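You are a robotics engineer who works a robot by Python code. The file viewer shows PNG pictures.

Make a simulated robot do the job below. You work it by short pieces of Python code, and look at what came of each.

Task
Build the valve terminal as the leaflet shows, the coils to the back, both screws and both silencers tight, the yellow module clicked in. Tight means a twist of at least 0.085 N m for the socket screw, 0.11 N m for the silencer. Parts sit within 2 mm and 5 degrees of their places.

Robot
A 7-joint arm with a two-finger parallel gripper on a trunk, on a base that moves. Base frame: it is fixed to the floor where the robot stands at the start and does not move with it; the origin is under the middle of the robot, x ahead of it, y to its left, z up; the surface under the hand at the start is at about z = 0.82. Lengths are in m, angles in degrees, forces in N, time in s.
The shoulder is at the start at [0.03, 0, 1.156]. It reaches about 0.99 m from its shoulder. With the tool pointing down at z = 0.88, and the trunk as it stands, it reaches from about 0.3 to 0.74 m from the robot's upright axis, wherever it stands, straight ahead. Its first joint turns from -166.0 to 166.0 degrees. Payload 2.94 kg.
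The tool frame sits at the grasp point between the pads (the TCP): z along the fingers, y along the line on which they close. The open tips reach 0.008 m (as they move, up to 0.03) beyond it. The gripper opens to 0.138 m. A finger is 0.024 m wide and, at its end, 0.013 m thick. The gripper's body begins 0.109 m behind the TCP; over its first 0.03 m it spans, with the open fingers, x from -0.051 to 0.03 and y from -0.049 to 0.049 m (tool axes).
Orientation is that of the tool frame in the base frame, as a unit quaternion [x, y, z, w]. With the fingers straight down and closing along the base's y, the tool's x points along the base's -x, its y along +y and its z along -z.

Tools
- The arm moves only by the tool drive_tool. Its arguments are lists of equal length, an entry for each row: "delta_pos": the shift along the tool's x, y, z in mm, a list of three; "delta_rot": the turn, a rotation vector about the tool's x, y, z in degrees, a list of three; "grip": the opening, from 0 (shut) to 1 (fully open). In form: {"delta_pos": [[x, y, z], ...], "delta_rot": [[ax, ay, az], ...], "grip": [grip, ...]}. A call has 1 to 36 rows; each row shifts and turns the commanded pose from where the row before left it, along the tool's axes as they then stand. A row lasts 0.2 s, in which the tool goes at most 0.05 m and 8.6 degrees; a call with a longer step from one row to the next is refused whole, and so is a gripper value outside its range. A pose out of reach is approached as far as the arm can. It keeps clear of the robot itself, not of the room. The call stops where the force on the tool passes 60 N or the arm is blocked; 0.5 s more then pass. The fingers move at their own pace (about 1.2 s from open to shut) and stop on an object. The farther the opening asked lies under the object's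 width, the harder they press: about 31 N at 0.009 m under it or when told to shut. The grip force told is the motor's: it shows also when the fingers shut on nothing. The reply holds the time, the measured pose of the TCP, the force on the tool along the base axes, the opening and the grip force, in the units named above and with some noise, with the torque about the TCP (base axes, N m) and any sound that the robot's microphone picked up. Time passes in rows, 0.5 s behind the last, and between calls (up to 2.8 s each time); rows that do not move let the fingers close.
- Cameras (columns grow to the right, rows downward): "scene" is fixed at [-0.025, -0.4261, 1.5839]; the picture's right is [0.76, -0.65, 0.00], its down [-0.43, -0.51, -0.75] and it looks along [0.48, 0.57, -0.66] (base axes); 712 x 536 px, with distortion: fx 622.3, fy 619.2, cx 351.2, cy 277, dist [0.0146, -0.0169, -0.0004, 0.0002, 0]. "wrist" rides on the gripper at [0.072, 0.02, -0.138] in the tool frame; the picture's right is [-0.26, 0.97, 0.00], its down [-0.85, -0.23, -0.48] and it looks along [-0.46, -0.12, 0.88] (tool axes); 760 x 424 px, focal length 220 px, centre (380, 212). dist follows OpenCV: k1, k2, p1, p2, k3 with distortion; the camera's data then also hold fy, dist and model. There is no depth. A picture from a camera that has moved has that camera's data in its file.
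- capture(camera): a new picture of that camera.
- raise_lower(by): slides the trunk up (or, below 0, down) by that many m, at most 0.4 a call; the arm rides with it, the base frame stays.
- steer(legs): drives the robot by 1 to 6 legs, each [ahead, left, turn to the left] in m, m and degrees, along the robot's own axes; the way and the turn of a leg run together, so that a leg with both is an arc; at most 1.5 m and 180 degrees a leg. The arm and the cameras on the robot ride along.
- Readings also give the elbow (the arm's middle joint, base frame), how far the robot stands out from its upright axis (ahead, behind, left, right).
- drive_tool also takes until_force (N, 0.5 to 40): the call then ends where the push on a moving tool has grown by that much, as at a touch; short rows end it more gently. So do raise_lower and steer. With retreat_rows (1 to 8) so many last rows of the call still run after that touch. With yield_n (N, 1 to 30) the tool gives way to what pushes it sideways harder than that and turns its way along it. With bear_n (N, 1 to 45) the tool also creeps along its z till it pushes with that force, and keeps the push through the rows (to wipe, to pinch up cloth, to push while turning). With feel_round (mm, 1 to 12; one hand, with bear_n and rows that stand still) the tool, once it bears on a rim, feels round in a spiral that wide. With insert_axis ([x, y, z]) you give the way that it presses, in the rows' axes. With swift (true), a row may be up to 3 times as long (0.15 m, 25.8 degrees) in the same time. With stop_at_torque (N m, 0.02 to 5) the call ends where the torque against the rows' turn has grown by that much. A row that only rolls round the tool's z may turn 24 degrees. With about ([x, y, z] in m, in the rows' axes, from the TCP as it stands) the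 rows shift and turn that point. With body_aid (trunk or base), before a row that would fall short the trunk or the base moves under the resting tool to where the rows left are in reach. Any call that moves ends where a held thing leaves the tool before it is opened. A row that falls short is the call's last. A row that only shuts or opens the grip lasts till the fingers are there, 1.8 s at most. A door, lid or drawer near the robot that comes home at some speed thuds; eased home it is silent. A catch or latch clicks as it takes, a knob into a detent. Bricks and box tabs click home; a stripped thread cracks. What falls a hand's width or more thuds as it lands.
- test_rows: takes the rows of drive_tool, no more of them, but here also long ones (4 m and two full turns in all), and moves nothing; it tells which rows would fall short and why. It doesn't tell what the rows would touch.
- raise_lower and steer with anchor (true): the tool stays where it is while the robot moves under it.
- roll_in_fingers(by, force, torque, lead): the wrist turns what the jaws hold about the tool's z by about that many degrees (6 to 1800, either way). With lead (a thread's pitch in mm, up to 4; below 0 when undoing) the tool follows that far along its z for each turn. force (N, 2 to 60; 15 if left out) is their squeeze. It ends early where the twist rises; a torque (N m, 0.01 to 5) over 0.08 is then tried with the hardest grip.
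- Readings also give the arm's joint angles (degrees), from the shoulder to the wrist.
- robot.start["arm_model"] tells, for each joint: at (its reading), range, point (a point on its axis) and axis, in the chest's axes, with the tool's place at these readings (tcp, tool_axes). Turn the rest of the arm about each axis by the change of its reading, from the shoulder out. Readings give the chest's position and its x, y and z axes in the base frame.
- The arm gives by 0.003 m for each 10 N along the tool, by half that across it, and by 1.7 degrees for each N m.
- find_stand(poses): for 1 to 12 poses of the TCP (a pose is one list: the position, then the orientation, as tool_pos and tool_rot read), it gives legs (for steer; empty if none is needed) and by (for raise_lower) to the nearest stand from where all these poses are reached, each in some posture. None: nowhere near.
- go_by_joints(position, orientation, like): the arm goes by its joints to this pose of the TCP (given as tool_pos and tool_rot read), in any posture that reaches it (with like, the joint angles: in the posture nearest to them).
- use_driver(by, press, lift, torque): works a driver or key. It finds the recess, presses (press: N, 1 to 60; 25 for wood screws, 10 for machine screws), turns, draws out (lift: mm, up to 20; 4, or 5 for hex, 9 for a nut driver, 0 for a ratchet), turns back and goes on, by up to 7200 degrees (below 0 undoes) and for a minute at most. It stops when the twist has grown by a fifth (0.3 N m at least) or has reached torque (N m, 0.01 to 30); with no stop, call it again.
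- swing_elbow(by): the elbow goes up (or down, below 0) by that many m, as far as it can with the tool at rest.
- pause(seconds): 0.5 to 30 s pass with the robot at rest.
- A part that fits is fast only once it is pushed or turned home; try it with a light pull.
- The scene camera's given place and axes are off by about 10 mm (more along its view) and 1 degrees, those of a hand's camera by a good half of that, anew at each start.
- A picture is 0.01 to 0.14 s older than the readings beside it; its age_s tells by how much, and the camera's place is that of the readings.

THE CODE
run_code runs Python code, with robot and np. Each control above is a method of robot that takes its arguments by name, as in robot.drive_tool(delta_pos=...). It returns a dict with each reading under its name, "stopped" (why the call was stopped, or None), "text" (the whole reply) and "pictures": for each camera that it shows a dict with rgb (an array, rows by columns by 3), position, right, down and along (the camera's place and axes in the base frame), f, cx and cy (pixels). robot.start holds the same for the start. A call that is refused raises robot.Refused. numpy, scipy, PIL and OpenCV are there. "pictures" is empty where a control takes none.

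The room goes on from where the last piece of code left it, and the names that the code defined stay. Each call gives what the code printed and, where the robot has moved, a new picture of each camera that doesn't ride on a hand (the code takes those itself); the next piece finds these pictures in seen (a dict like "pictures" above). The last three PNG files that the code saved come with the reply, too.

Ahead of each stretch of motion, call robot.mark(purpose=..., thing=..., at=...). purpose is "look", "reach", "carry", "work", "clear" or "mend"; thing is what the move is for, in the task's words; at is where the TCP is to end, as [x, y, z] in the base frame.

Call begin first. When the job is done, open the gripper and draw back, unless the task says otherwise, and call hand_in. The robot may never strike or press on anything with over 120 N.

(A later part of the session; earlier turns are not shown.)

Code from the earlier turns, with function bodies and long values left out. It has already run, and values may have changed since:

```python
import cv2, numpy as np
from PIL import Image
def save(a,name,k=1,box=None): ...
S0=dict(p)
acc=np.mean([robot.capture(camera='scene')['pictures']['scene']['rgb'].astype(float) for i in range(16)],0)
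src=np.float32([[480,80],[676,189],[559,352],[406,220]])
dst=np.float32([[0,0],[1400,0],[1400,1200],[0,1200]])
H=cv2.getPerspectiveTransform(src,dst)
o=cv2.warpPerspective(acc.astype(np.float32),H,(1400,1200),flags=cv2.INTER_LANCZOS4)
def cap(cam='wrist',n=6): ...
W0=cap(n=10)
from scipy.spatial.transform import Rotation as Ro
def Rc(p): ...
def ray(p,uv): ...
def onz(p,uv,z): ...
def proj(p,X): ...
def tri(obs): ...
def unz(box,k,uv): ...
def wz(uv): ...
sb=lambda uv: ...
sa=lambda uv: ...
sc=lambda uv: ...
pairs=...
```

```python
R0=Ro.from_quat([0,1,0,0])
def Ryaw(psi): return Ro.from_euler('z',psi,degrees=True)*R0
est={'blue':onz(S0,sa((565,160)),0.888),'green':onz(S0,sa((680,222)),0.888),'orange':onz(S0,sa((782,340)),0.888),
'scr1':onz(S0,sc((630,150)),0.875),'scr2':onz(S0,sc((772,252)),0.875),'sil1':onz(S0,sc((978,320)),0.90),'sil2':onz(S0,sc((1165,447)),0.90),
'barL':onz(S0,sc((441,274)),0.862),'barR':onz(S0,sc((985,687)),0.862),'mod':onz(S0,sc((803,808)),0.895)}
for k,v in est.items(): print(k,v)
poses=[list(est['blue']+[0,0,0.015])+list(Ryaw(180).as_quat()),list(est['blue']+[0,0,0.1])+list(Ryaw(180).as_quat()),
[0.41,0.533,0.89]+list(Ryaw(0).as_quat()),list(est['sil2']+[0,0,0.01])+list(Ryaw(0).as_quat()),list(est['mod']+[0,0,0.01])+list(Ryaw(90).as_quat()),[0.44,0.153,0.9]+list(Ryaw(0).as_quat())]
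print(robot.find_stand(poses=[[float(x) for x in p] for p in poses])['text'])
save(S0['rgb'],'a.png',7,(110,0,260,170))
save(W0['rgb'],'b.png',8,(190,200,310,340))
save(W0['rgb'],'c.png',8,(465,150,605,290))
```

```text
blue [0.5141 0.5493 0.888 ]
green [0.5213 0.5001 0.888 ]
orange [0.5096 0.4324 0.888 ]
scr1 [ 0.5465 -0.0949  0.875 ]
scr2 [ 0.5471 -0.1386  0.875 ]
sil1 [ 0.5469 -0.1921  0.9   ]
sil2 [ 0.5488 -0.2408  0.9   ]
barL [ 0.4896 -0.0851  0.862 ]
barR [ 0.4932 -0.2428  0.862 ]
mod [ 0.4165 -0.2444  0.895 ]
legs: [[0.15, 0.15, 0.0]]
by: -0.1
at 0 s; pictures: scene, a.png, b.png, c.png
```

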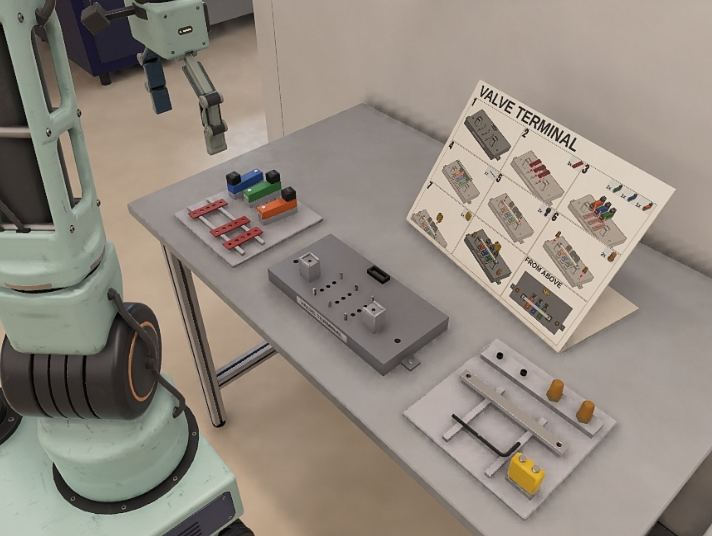

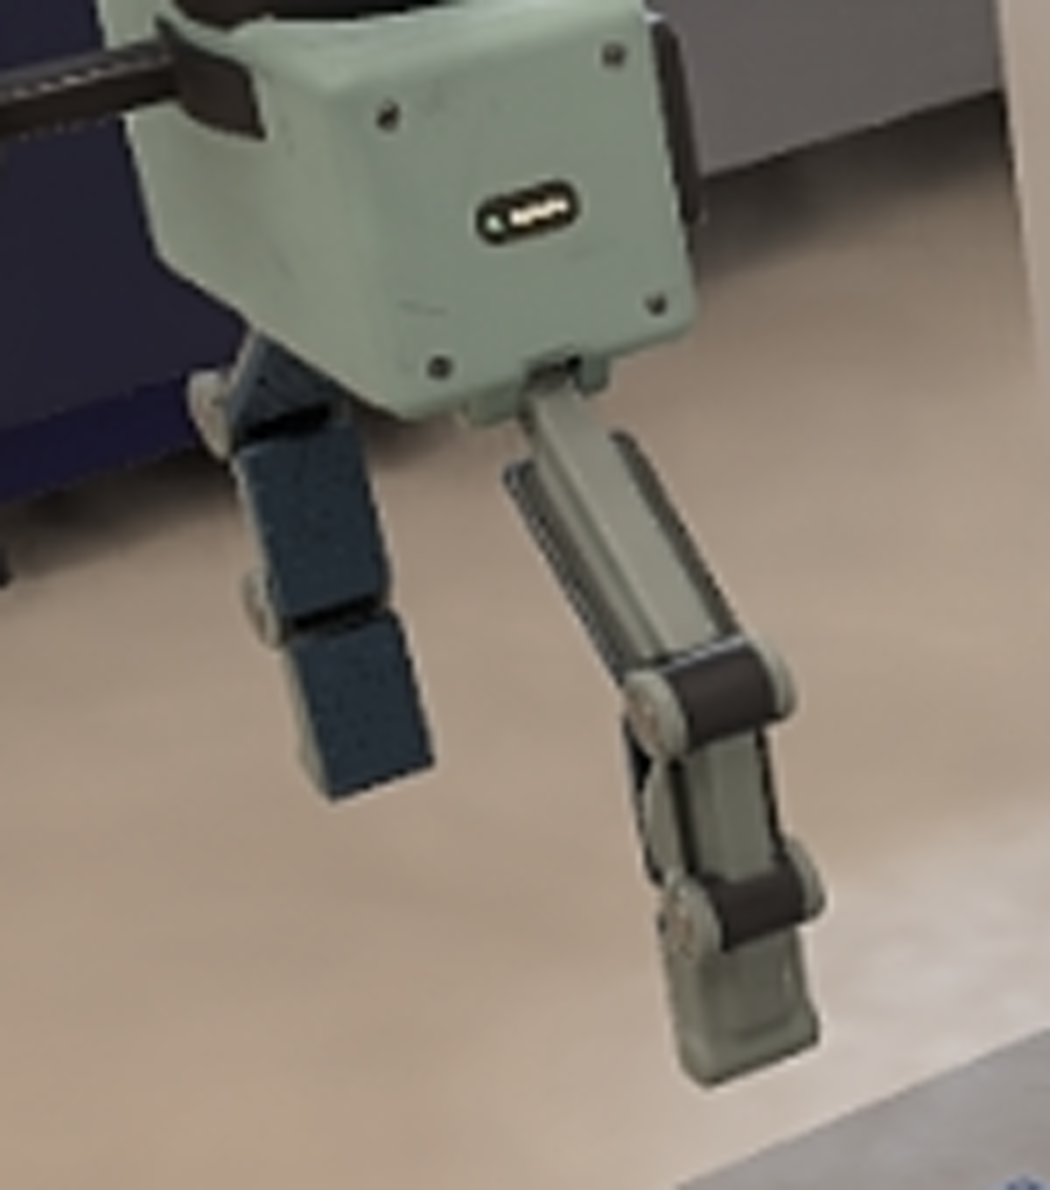

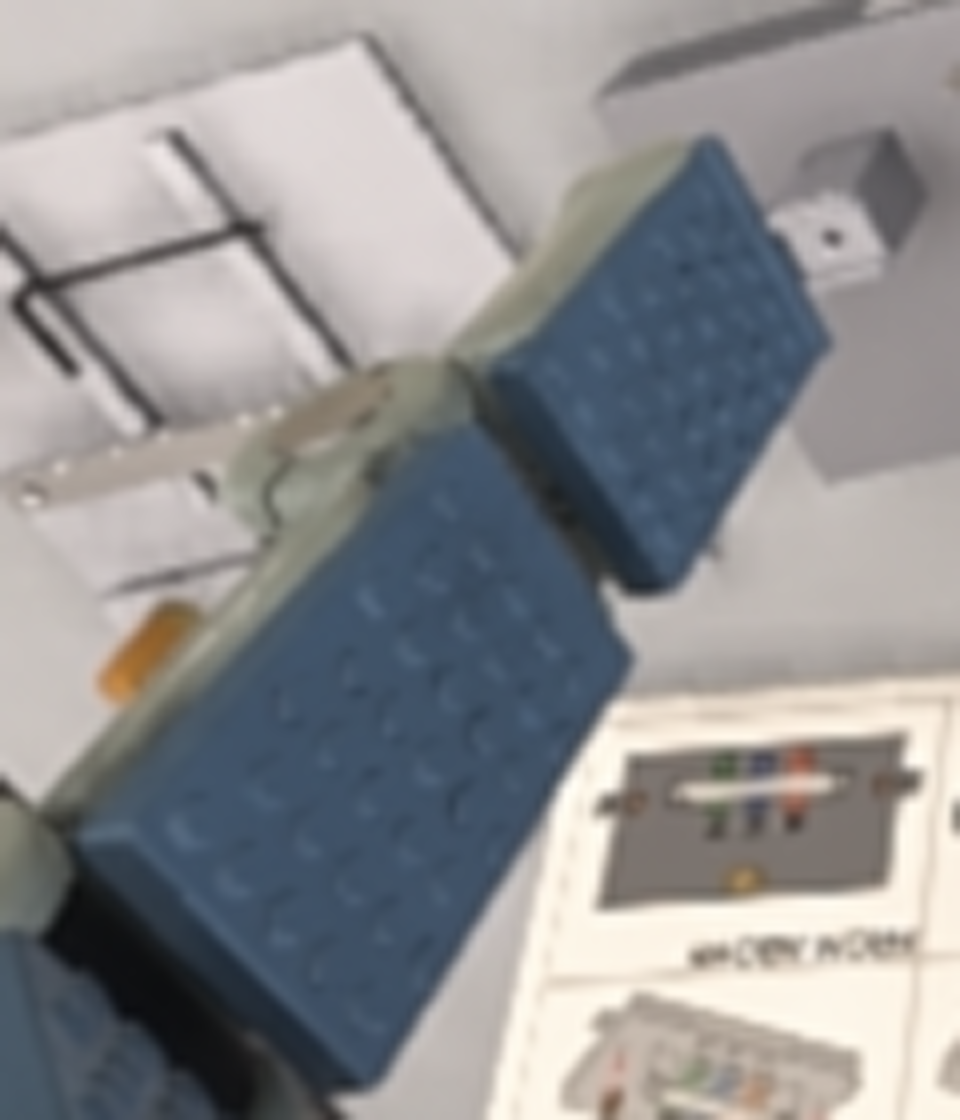

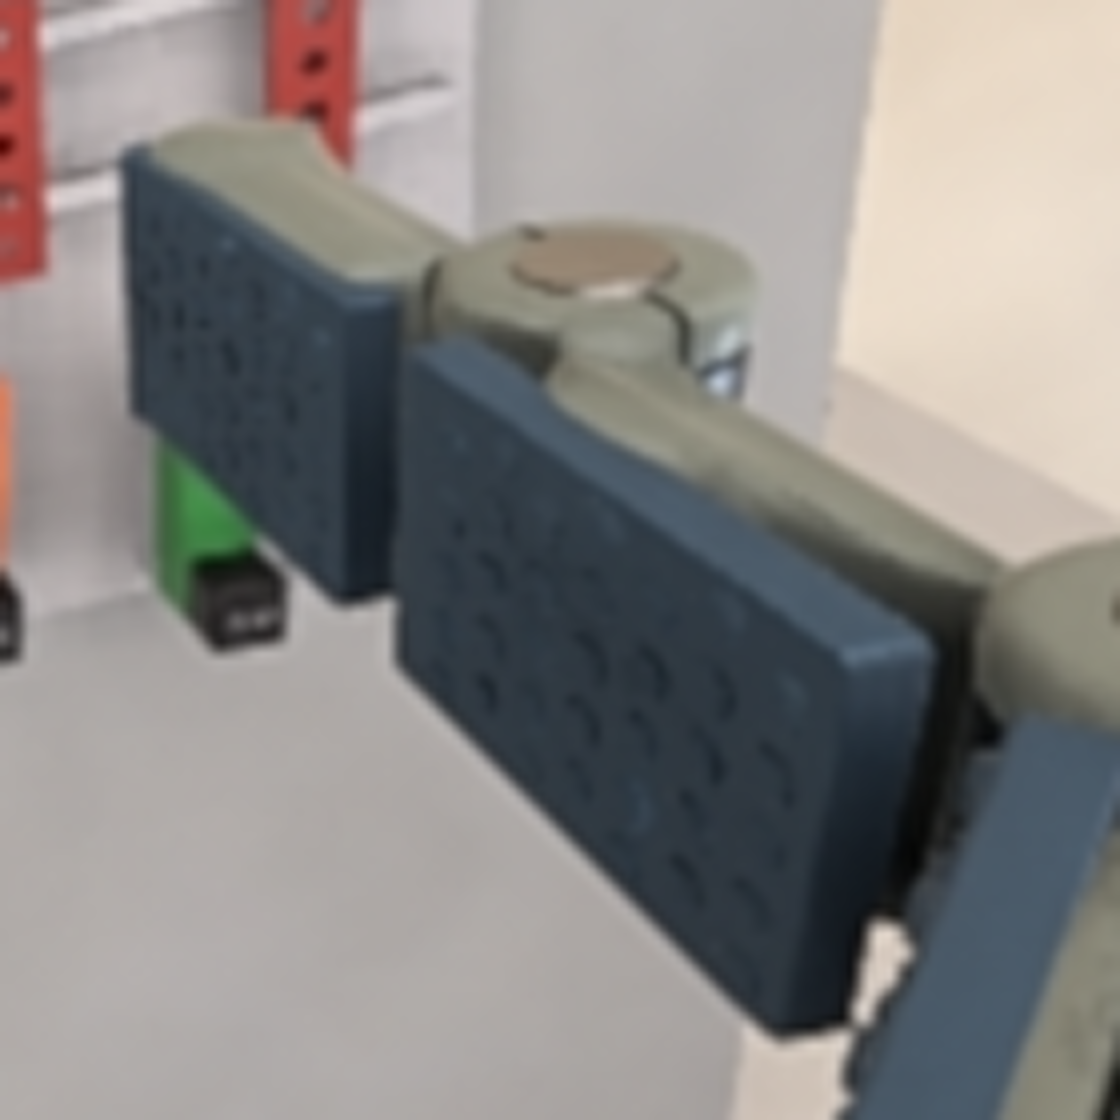

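```python
for dy in (0.15,0.18,0.2):
  for dz in (0,0.05,0.1):
    pp=[[float(p[0]),float(p[1]-dy),float(p[2]+dz)]+[float(x) for x in p[3:]] for p in poses]
    print(dy,dz,robot.find_stand(poses=pp)['text'].replace('\n',' '))
# finger geometry in tool frame with nominal camera
Rt=R0.as_matrix(); Rtc0=Rt.T@Rc(W0); ttc0=Rt.T@(W0['position']-np.array([0.3058,0.3052,1.1669]))
print(Rtc0,ttc0)
C=dict(position=np.array([0.072,0.02,-0.138]),right=Rtc0[:,0],down=Rtc0[:,1],along=Rtc0[:,2],f=219.5,cx=380,cy=212)
def onp(p,uv,ax,v):
    o,d=ray(p,uv); return o+d*(v-o[ax])/d[ax]
for uv in [(712,135),(832,345),(520,360),(672,590),(130,828),(378,1085)]: print(onp(C,unz((190,200),8,uv),1,-0.069))
for uv in [(122,152),(133,412),(345,297),(338,603),(845,660),(778,1040)]: print(onp(C,unz((465,150),8,uv),1,0.069))
for uv in [(595,260),(760,280),(305,125)]: print(onp(C,unz((465,150),8,uv),0,0.015),onp(C,unz((465,150),8,uv),0,0.012))
```

```text
0.15 0 legs: [[0.075, 0.0, 0.0]] by: 0.0
0.15 0.05 legs: [[0.15, 0.0, 0.0]] by: 0.0
0.15 0.1 legs: [[0.15, 0.0, 0.0]] by: 0.0
0.18 0 legs: [[0.15, 0.0, 0.0]] by: -0.1
0.18 0.05 legs: [[0.15, 0.0, 0.0]] by: 0.0
0.18 0.1 legs: [[0.15, 0.0, 0.0]] by: 0.0
0.2 0 legs: [[0.15, -0.075, 0.0]] by: -0.1
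0.2 0.05 legs: [[0.15, -0.075, 0.0]] by: 0.0
0.2 0.1 legs: [[0.15, -0.075, 0.0]] by: 0.0
[[-0.2616 -0.8487 -0.4597]
 [ 0.9652 -0.23   -0.1244]
 [-0.0002 -0.4762  0.8794]] [ 0.0716  0.0184 -0.1378]
[ 0.0169 -0.069  -0.0034]
[-0.0068 -0.069  -0.0032]
[ 0.0173 -0.069  -0.0366]
[-0.0052 -0.069  -0.0368]
[ 0.0174 -0.069  -0.0764]
[-0.0051 -0.069  -0.0763]
[ 0.0161  0.069  -0.0055]
[-0.0074  0.069  -0.0047]
[ 0.0177  0.069  -0.0393]
[-0.0052  0.069  -0.0386]
[ 0.0178  0.069  -0.0787]
[-0.004   0.069  -0.0786]
[ 0.015   0.0847 -0.0371] [ 0.012   0.0882 -0.0318]
[ 0.015   0.0897 -0.0437] [ 0.012   0.0934 -0.0388]
[ 0.015   0.0823 -0.0064] [0.012  0.0855 0.0005]
at 0 s; pictures: scene
```

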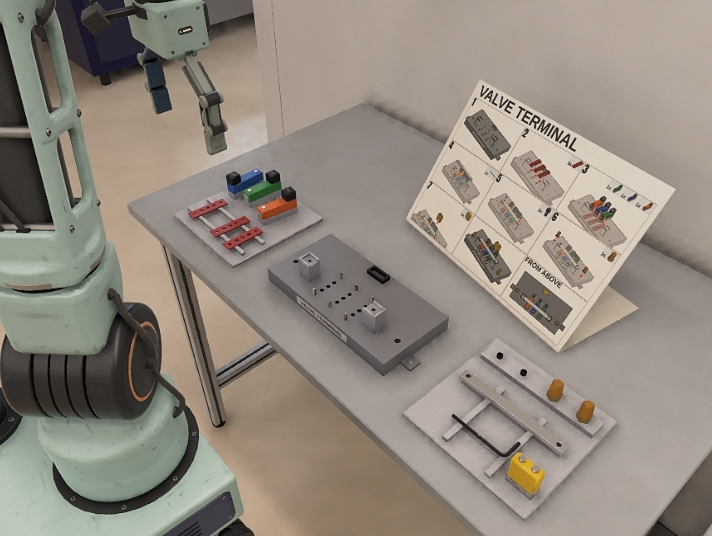

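```python
def rows_from(p0,R0_,wps):
    dp=[];dr=[];g=[];p=np.array(p0);R=R0_
    for (q,Q,gr) in wps:
        dp.append([float(x) for x in R.inv().apply(np.array(q)-p)*1000]); dr.append([float(x) for x in (R.inv()*Q).as_rotvec(degrees=True)]); g.append(float(gr))
        p=np.array(q);R=Q
    return dict(delta_pos=dp,delta_rot=dr,grip=g)
p0=np.array([0.3058,0.3052,1.1669])
for dx,dy in ((0,0.15),(0.03,0.15)):
  off=np.array([dx,dy,0])
  for nm,psis,z in (('blue',[90,180],0.9),('blue',[90,180],1.0),('sil2',[0,0],0.9),('sil2',[0,0],1.0),('scr2',[0,0],1.0),('mod',[-45,-90],0.9)):
    t=est[nm]-off; t[2]=z
    r=robot.test_rows(**rows_from(p0,R0,[((p0+t)/2,Ryaw(psis[0]),.3),(t,Ryaw(psis[1]),.3)]))
    print(dx,dy,nm,z,r['text'])
```

```text
0 0.15 blue 0.9 every row is in reach
0 0.15 blue 1.0 every row is in reach
0 0.15 sil2 0.9 every row is in reach
0 0.15 sil2 1.0 every row is in reach
0 0.15 scr2 1.0 every row is in reach
0 0.15 mod 0.9 every row is in reach
0.03 0.15 blue 0.9 every row is in reach
0.03 0.15 blue 1.0 every row is in reach
0.03 0.15 sil2 0.9 every row is in reach
0.03 0.15 sil2 1.0 every row is in reach
0.03 0.15 scr2 1.0 every row is in reach
0.03 0.15 mod 0.9 every row is in reach
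at 0 s; pictures: scene
```

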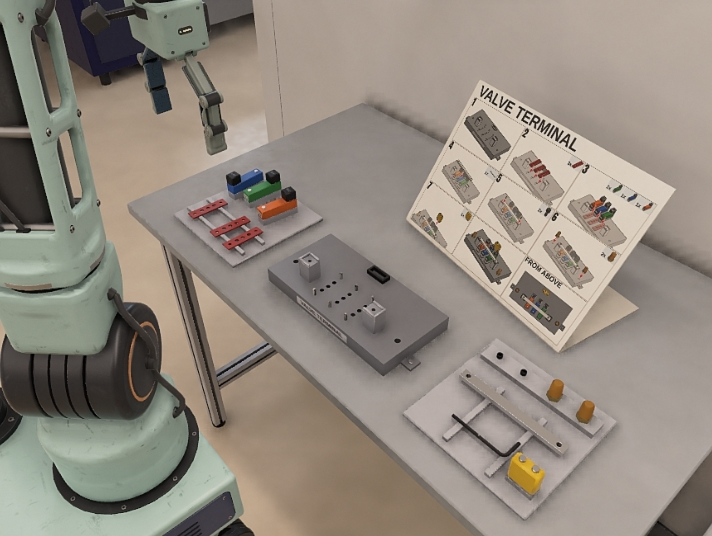

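```python
robot.mark(purpose='reach',thing='first gasket',at=[0.306,0.455,1.167])
r=robot.steer(legs=[[0,0.15,0]])
print(r['text'])
W1=cap(n=8)
print(W1['position'],W1['right'],W1['down'],W1['along'])
ttc=np.array([0.072,0.0195,-0.138])
U,_,Vt=np.linalg.svd(Rtc0);Rtc0=U@Vt
def toolpose(p):
    R=Ro.from_matrix(Rc(p)@Rtc0.T); return p['position']-R.apply(ttc),R
for w in (W0,W1):
    a,b=toolpose(w);print(a,b.as_quat())
save(W1['rgb'][::-1,::-1],'w.png',2)
```

```text
clock: 3.3
tool_pos: [0.3055, 0.4594, 1.1667]
tool_rot: [-0.001, 1.0, -0.001, 0.0]
wrist_force: [-0.1, -0.3, -0.4]
moment: [0.03, 0.0, 0.01]
opening: 0.1382
gripper_force: 0.0
joint angles: [-22.6, 6.0, 27.2, 102.2, -2.9, 72.6, 50.6]
elbow: [0.0863, 0.1944, 1.5134]
trunk travel left (down, up): [-0.376, 0.078]
robot x, y, heading: [-0.0023, 0.1521, 0.3]
stands out: [0.357, 0.283, 0.398, 0.283]
chest position: [0.0007, 0.1543, 1.1563]
chest axes: [[1.0, 0.0014, 0.0], [-0.0014, 1.0, 0.0002], [0.0, -0.0002, 1.0]]
[0.2322 0.4798 1.3036] [ 0.2598  0.9657 -0.0009] [ 0.8496 -0.2281  0.4755] [ 0.459  -0.1243 -0.8797]
[0.3062 0.3041 1.1667] [-0.  1. -0. -0.]
[0.3041 0.4603 1.1655] [-0.0009  1.     -0.0004 -0.0005]
at 3 s; pictures: scene, w.png
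```

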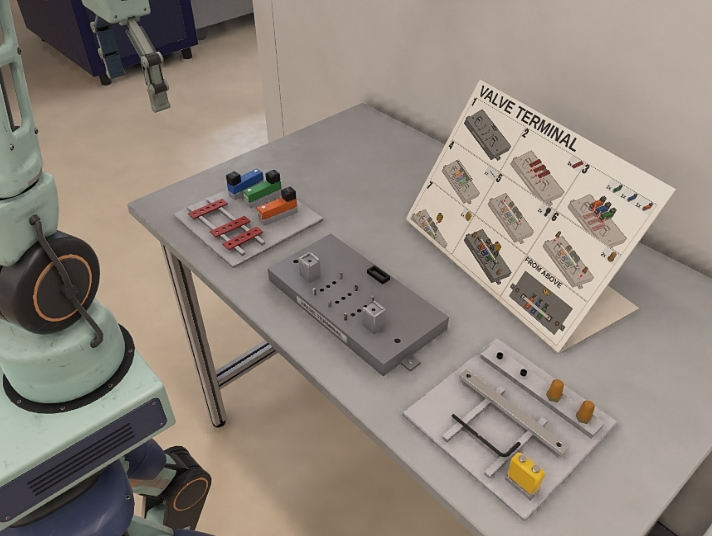

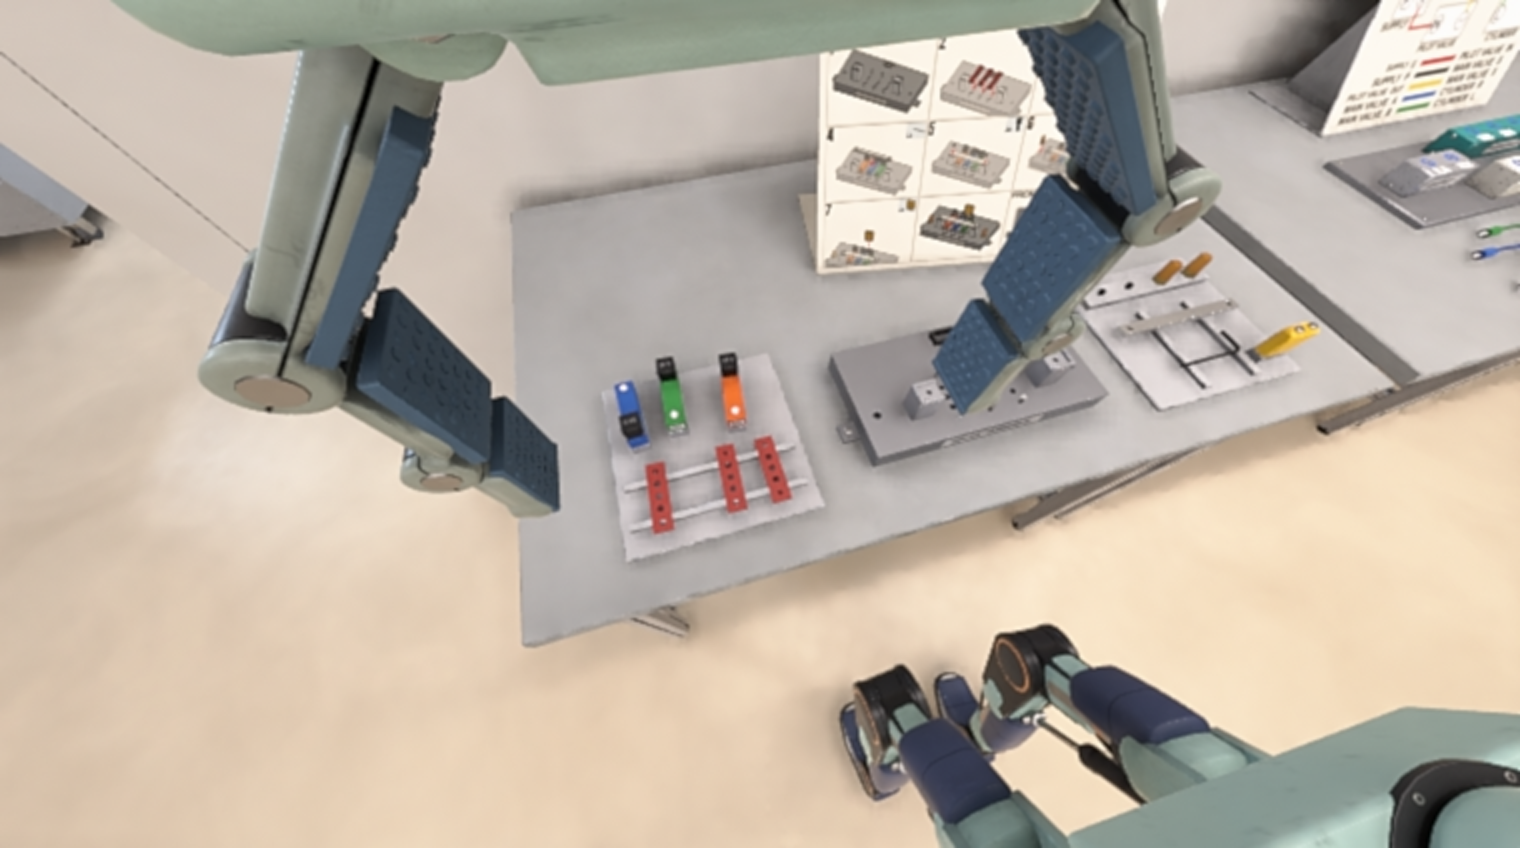

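```python
am=robot.start['arm_model']
def fk(r):
    q=r['joint angles'];T=np.eye(4)
    for i in range(7):
        Ri=Ro.from_rotvec(np.array(am['axis'][i])/np.linalg.norm(am['axis'][i])*np.radians(q[i]-am['at'][i])).as_matrix()
        Ti=np.eye(4);Ti[:3,:3]=Ri;Ti[:3,3]=np.array(am['point'][i])-Ri@am['point'][i];T=T@Ti
    p=T[:3,:3]@am['tcp']+T[:3,3];R=T[:3,:3]@np.array(am['tool_axes']).T
    A=np.array(r['chest axes']).T
    return A@p+r['chest position'],Ro.from_matrix(A@R)
LOG=[];V={}
cmd=dict(p=np.array([0.3057,0.4596,1.1665]),R=Ro.from_quat([-0.0008,1,-0.0003,0]),g=1.0)
def ang(R): 
    m=(R*R0.inv()); return m.as_euler('ZYX',degrees=True)[::-1]
def tilt(R): return np.degrees(R.apply([0,0,1])[:2])
def report(r):
    global last
    last=r;LOG.append((dict(cmd),{k:v for k,v in r.items() if k!='pictures'}))
    pf,Rf=fk(r);Rr=Ro.from_quat(r['tool_rot'])
    print('t',r['clock'],'stop:',r['stopped'],'| cmd',cmd['p'],'read',np.array(r['tool_pos']),'fk',pf)
    print('   yaw cmd/read/fk %.2f %.2f %.2f'%(ang(cmd['R'])[2],ang(Rr)[2],ang(Rf)[2]),'tilt',tilt(Rr).round(2),'F',r['wrist_force'],'M',r['moment'],'open',r['opening'],'gf',r['gripper_force'],'j',r['joint angles'],'chest',r['chest position'])
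    ex={k:v for k,v in r.items() if k not in robot.start and k!='pictures'}
    if ex: print('   ',ex)
def path(wps,vmax=0.04,wmax=7.5,nmin=2,blend=0.03):
    # wps: list of (pos,Rot,grip); rounded corners, eased speed
    P=[cmd['p']]+[np.array(w[0],float) for w in wps];Rs=[cmd['R']]+[w[1] for w in wps];G=[cmd['g']]+[w[2] for w in wps]
    L=[max(np.linalg.norm(P[i+1]-P[i])/vmax,np.degrees((Rs[i].inv()*Rs[i+1]).magnitude())/wmax,1e-3) for i in range(len(wps))]
    S=np.r_[0,np.cumsum(L)]
    def lin(s):
        s=min(max(s,0),S[-1]);i=min(np.searchsorted(S,s,side='right')-1,len(L)-1);u=(s-S[i])/L[i]
        return P[i]+(P[i+1]-P[i])*u,Rs[i]*Ro.from_rotvec((Rs[i].inv()*Rs[i+1]).as_rotvec()*u),G[i]+(G[i+1]-G[i])*u
    n=max(nmin,int(np.ceil(S[-1]+1.5)))
    w=np.minimum(1,np.minimum(np.arange(1,n+1),np.arange(n,0,-1))*0.42);ss=np.cumsum(w)/w.sum()*S[-1]
    return [lin(s) for s in ss]
def run(pts,**kw):
    r=robot.drive_tool(**rows_from(cmd['p'],cmd['R'],pts),**kw)
    if r['stopped'] is None and not ('bear_n' in kw or 'yield_n' in kw):
        cmd.update(p=np.array(pts[-1][0],float),R=pts[-1][1],g=pts[-1][2])
    else:
        pf,Rf=fk(r);cmd.update(p=(pf+np.array(r['tool_pos']))/2,R=Ro.from_quat(r['tool_rot']),g=pts[-1][2])
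    report(r);return r
def go(*wps,vmax=0.04,wmax=7.5,nmin=2,**kw): return run(path(list(wps),vmax,wmax,nmin),**kw)
def view(name,n=8):
    p=cap(n=n);p['cmd']=dict(cmd);p['r']={k:v for k,v in last.items() if k!='pictures'};V[name]=p
    a,b=toolpose(p);print(name,'cam-tool',a,'yaw %.2f'%ang(b)[2],tilt(b).round(2));return p
def show(p,name='w.png',k=2,box=None):
    save(p['rgb'],name,k,box)
W0['r']={k:v for k,v in robot.start.items() if k!='pictures'};W1['r']={k:v for k,v in r.items() if k!='pictures'};V['w0']=W0;V['w1']=W1
print(fk(robot.start)[0],fk(r)[0])
robot.mark(purpose='reach',thing='first gasket',at=[0.40,0.412,0.98])
r=go(([0.40,0.412,0.98],Ryaw(0),0.032/0.138))
print(r['pictures'].keys())
show(view('w2'))
```

```text
[0.3056 0.3059 1.1674] [0.3067 0.4593 1.1665]
t 5.2 stop: None | cmd [0.4   0.412 0.98 ] read [0.3999 0.4119 0.9791] fk [0.4015 0.4117 0.9793]
   yaw cmd/read/fk 0.00 0.23 0.18 tilt [-0.11 -0.23] F [0.3, -0.2, -0.3] M [0.01, -0.01, -0.02] open 0.0317 gf 0.0 j [-18.4, 25.2, 19.8, 110.3, -11.6, 46.6, 44.4] chest [0.0006, 0.1547, 1.1563]
    {"joints allow a turn about the tool's z of": [190.0, -260.0]}
dict_keys([])
w2 cam-tool [0.4006 0.4111 0.9784] yaw 0.11 [-0.22 -0.2 ]
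at 5 s; pictures: scene, w.png
```

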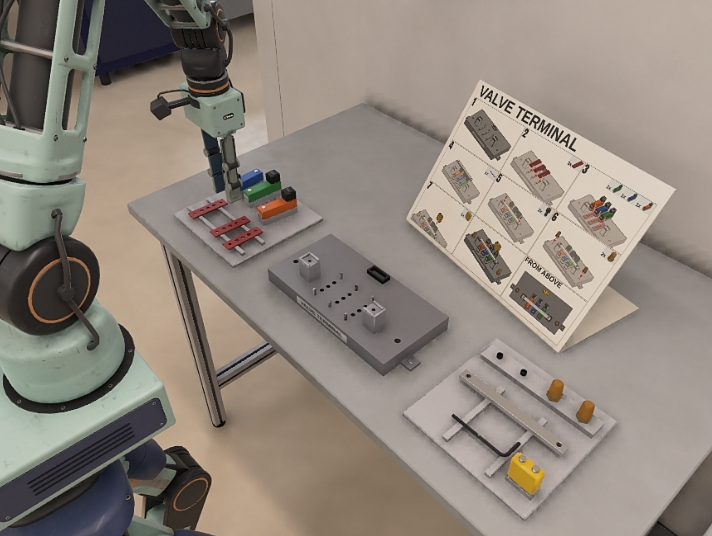

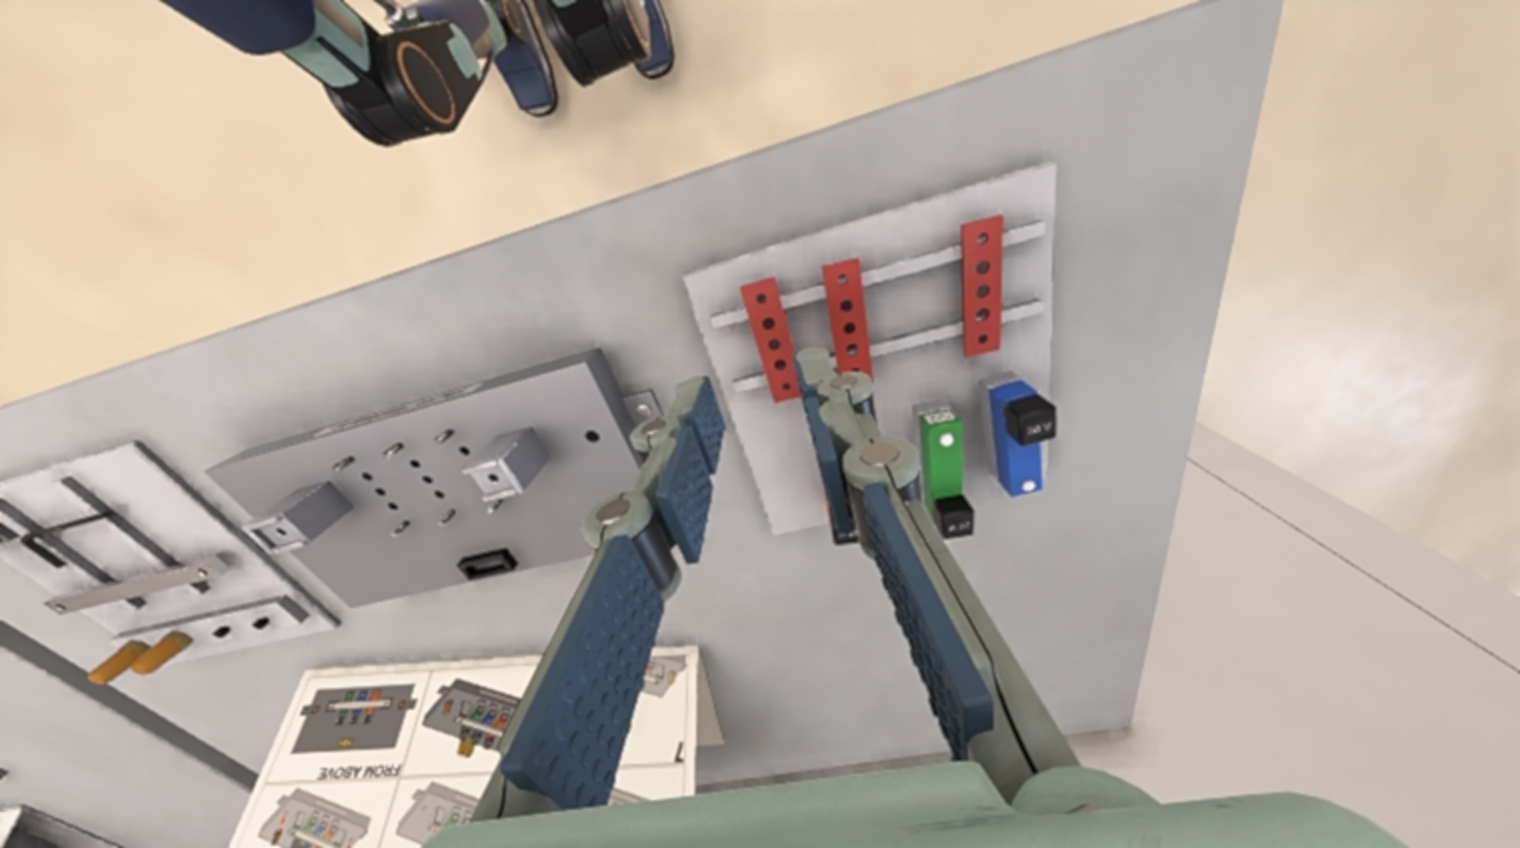

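```python
S2=cap('scene',10)
def gray(p): return p['rgb'].mean(2)
def red(p): a=p['rgb'];return a[...,0]-(a[...,1]+a[...,2])/2
def blob(img,uv,rad,sign=-1,it=4):
    uv=np.array(uv,float);k=6;n=int(rad*1.6*k)+2
    g=np.arange(-n,n+1)/k;X,Y=np.meshgrid(g,g);Rr=np.hypot(X,Y)
    for _ in range(it):
        a=cv2.remap(img.astype(np.float32),(X+uv[0]).astype(np.float32),(Y+uv[1]).astype(np.float32),cv2.INTER_CUBIC)*sign
        bg=np.median(a[(Rr>rad)&(Rr<rad*1.3)]);pk=a[Rr<rad*0.8].max()
        w=np.clip((a-bg)/(pk-bg+1e-6)-0.35,0,0.4)*(Rr<rad)
        if w.sum()==0: break
        uv=uv+np.array([(w*X).sum(),(w*Y).sum()])/w.sum()
    return uv
V['s']=S0
OBS={}  # (view,name)->(uv,sigma)
P0={k:tri([(S0,a),(W0,b)])[0] for k,(a,b) in pairs.items()}
def add(v,k,uv,kind='dark',rad=3.5,sig=0.25):
    p=V[v]
    if kind=='dark': uv=blob(gray(p),uv,rad)
    elif kind=='red': uv=blob(red(p),uv,rad)
    elif kind=='white': uv=blob(p['rgb'].min(2),uv,rad,+1)
    OBS[(v,k)]=(np.array(uv,float),sig)
for k,(a,b) in pairs.items():
    kind='red' if k[0]=='g' else 'white' if k=='obtn' else 'raw' if k[0] in 'ct' else 'dark'
    s=0.6 if kind=='raw' else 0.25
    add('s',k,a,kind,3.2,s);add('w0',k,b,kind,2.8,s)
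add('w0','p22',wz((1449,1114)),rad=2.8)
for k,uv in {'g0m':(545,576),'g1m':(456,494),'g2m':(299,369),'g2b':(390,331)}.items(): add('s',k,sa(uv),'red',3.2)
for k,uv in {'gbtn':(592,244),'bbtn':(637,109)}.items(): add('s',k,sa(uv),'white',3.2)
add('s','silR',sb((855,694)),rad=5)
for k,uv in {'scr1':(630,154),'scr2':(772,256)}.items(): add('s',k,sc(uv),rad=6)
for k,uv in {'barL':(441,274),'barR':(985,687)}.items(): add('s',k,sc(uv),rad=4)
for k,uv in {'g0m':(703,1420),'g1m':(568,1449),'g2m':(335,1512)}.items(): add('w0',k,wz(uv),'red',2.8)
h=lambda uv:unz((0,0),2,uv); hf=lambda uv:(759-h(uv)[0],423-h(uv)[1])
for k,uv in {'g0f':(761,298),'g0m':(774,344),'g0b':(786,387),'g1f':(842,279),'g1m':(849,328),'g2f':(982,238),'g2m':(983,292),'g2b':(983,339)}.items(): add('w2',k,h(uv),'red',4.5)
for k,uv in {'gbtn':(946,440),'bbtn':(1028,486)}.items(): add('w2',k,h(uv),'white',5)
for k,uv in {'silL':(592,436),'postL':(493,478),'postR':(280,532),'p00':(465,451),'p10':(415,464),'p11':(427,479),'p12':(439,494),'p20':(367,476),'p21':(380,491),'p22':(392,506),'scr1':(261,623),'scr2':(222,632)}.items(): add('w2',k,h(uv),'dark',6 if k[0]=='s' else 4)
for k,uv in {'tFR':(684,276),'tFL':(1056,162),'tBR':(773,534),'cFL':(585,363),'cFR':(206,469),'cBR':(350,608)}.items(): add('w2',k,h(uv),'raw',sig=0.8)
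for k,uv in {'g0f':(779,492),'g0m':(772,468),'g0b':(766,445),'g1f':(735,501),'g1m':(731,478),'g1b':(727,453),'g2f':(662,522),'g2m':(659,497),'g2b':(657,472)}.items(): add('w1',k,hf(uv),'red',2.8)
for k,uv in {'gbtn':(674,414),'bbtn':(623,387),'obtn':(735,410)}.items(): add('w1',k,hf(uv),'white',3.2)
for k,uv in {'silL':(877,415),'scr1':(1101,292),'scr2':(1129,286)}.items(): add('w1',k,hf(uv),'dark',4)
def showobs(v,name,k=4,box=None):
    p=V[v];us=np.array([o[0] for (vv,_),o in OBS.items() if vv==v])
    if box is None: box=(max(0,int(us[:,0].min())-15),max(0,int(us[:,1].min())-15),int(us[:,0].max())+15,int(us[:,1].max())+15)
    a=cv2.resize(np.clip(p['rgb'][box[1]:box[3],box[0]:box[2]],0,255).astype(np.uint8),None,fx=k,fy=k,interpolation=cv2.INTER_CUBIC)
    for u in us: cv2.circle(a,tuple(int(round(x)) for x in (u-box[:2]+.5)*k-.5),2,(0,255,255),-1)
    Image.fromarray(a).save(name)
showobs('w1','a.png');
save(V['w2']['rgb'],'b.png',8,(290,160,470,290));save(S2['rgb'],'c.png',9,(175,80,265,215))
```

```text
at 5 s; pictures: a.png, b.png, c.png
```

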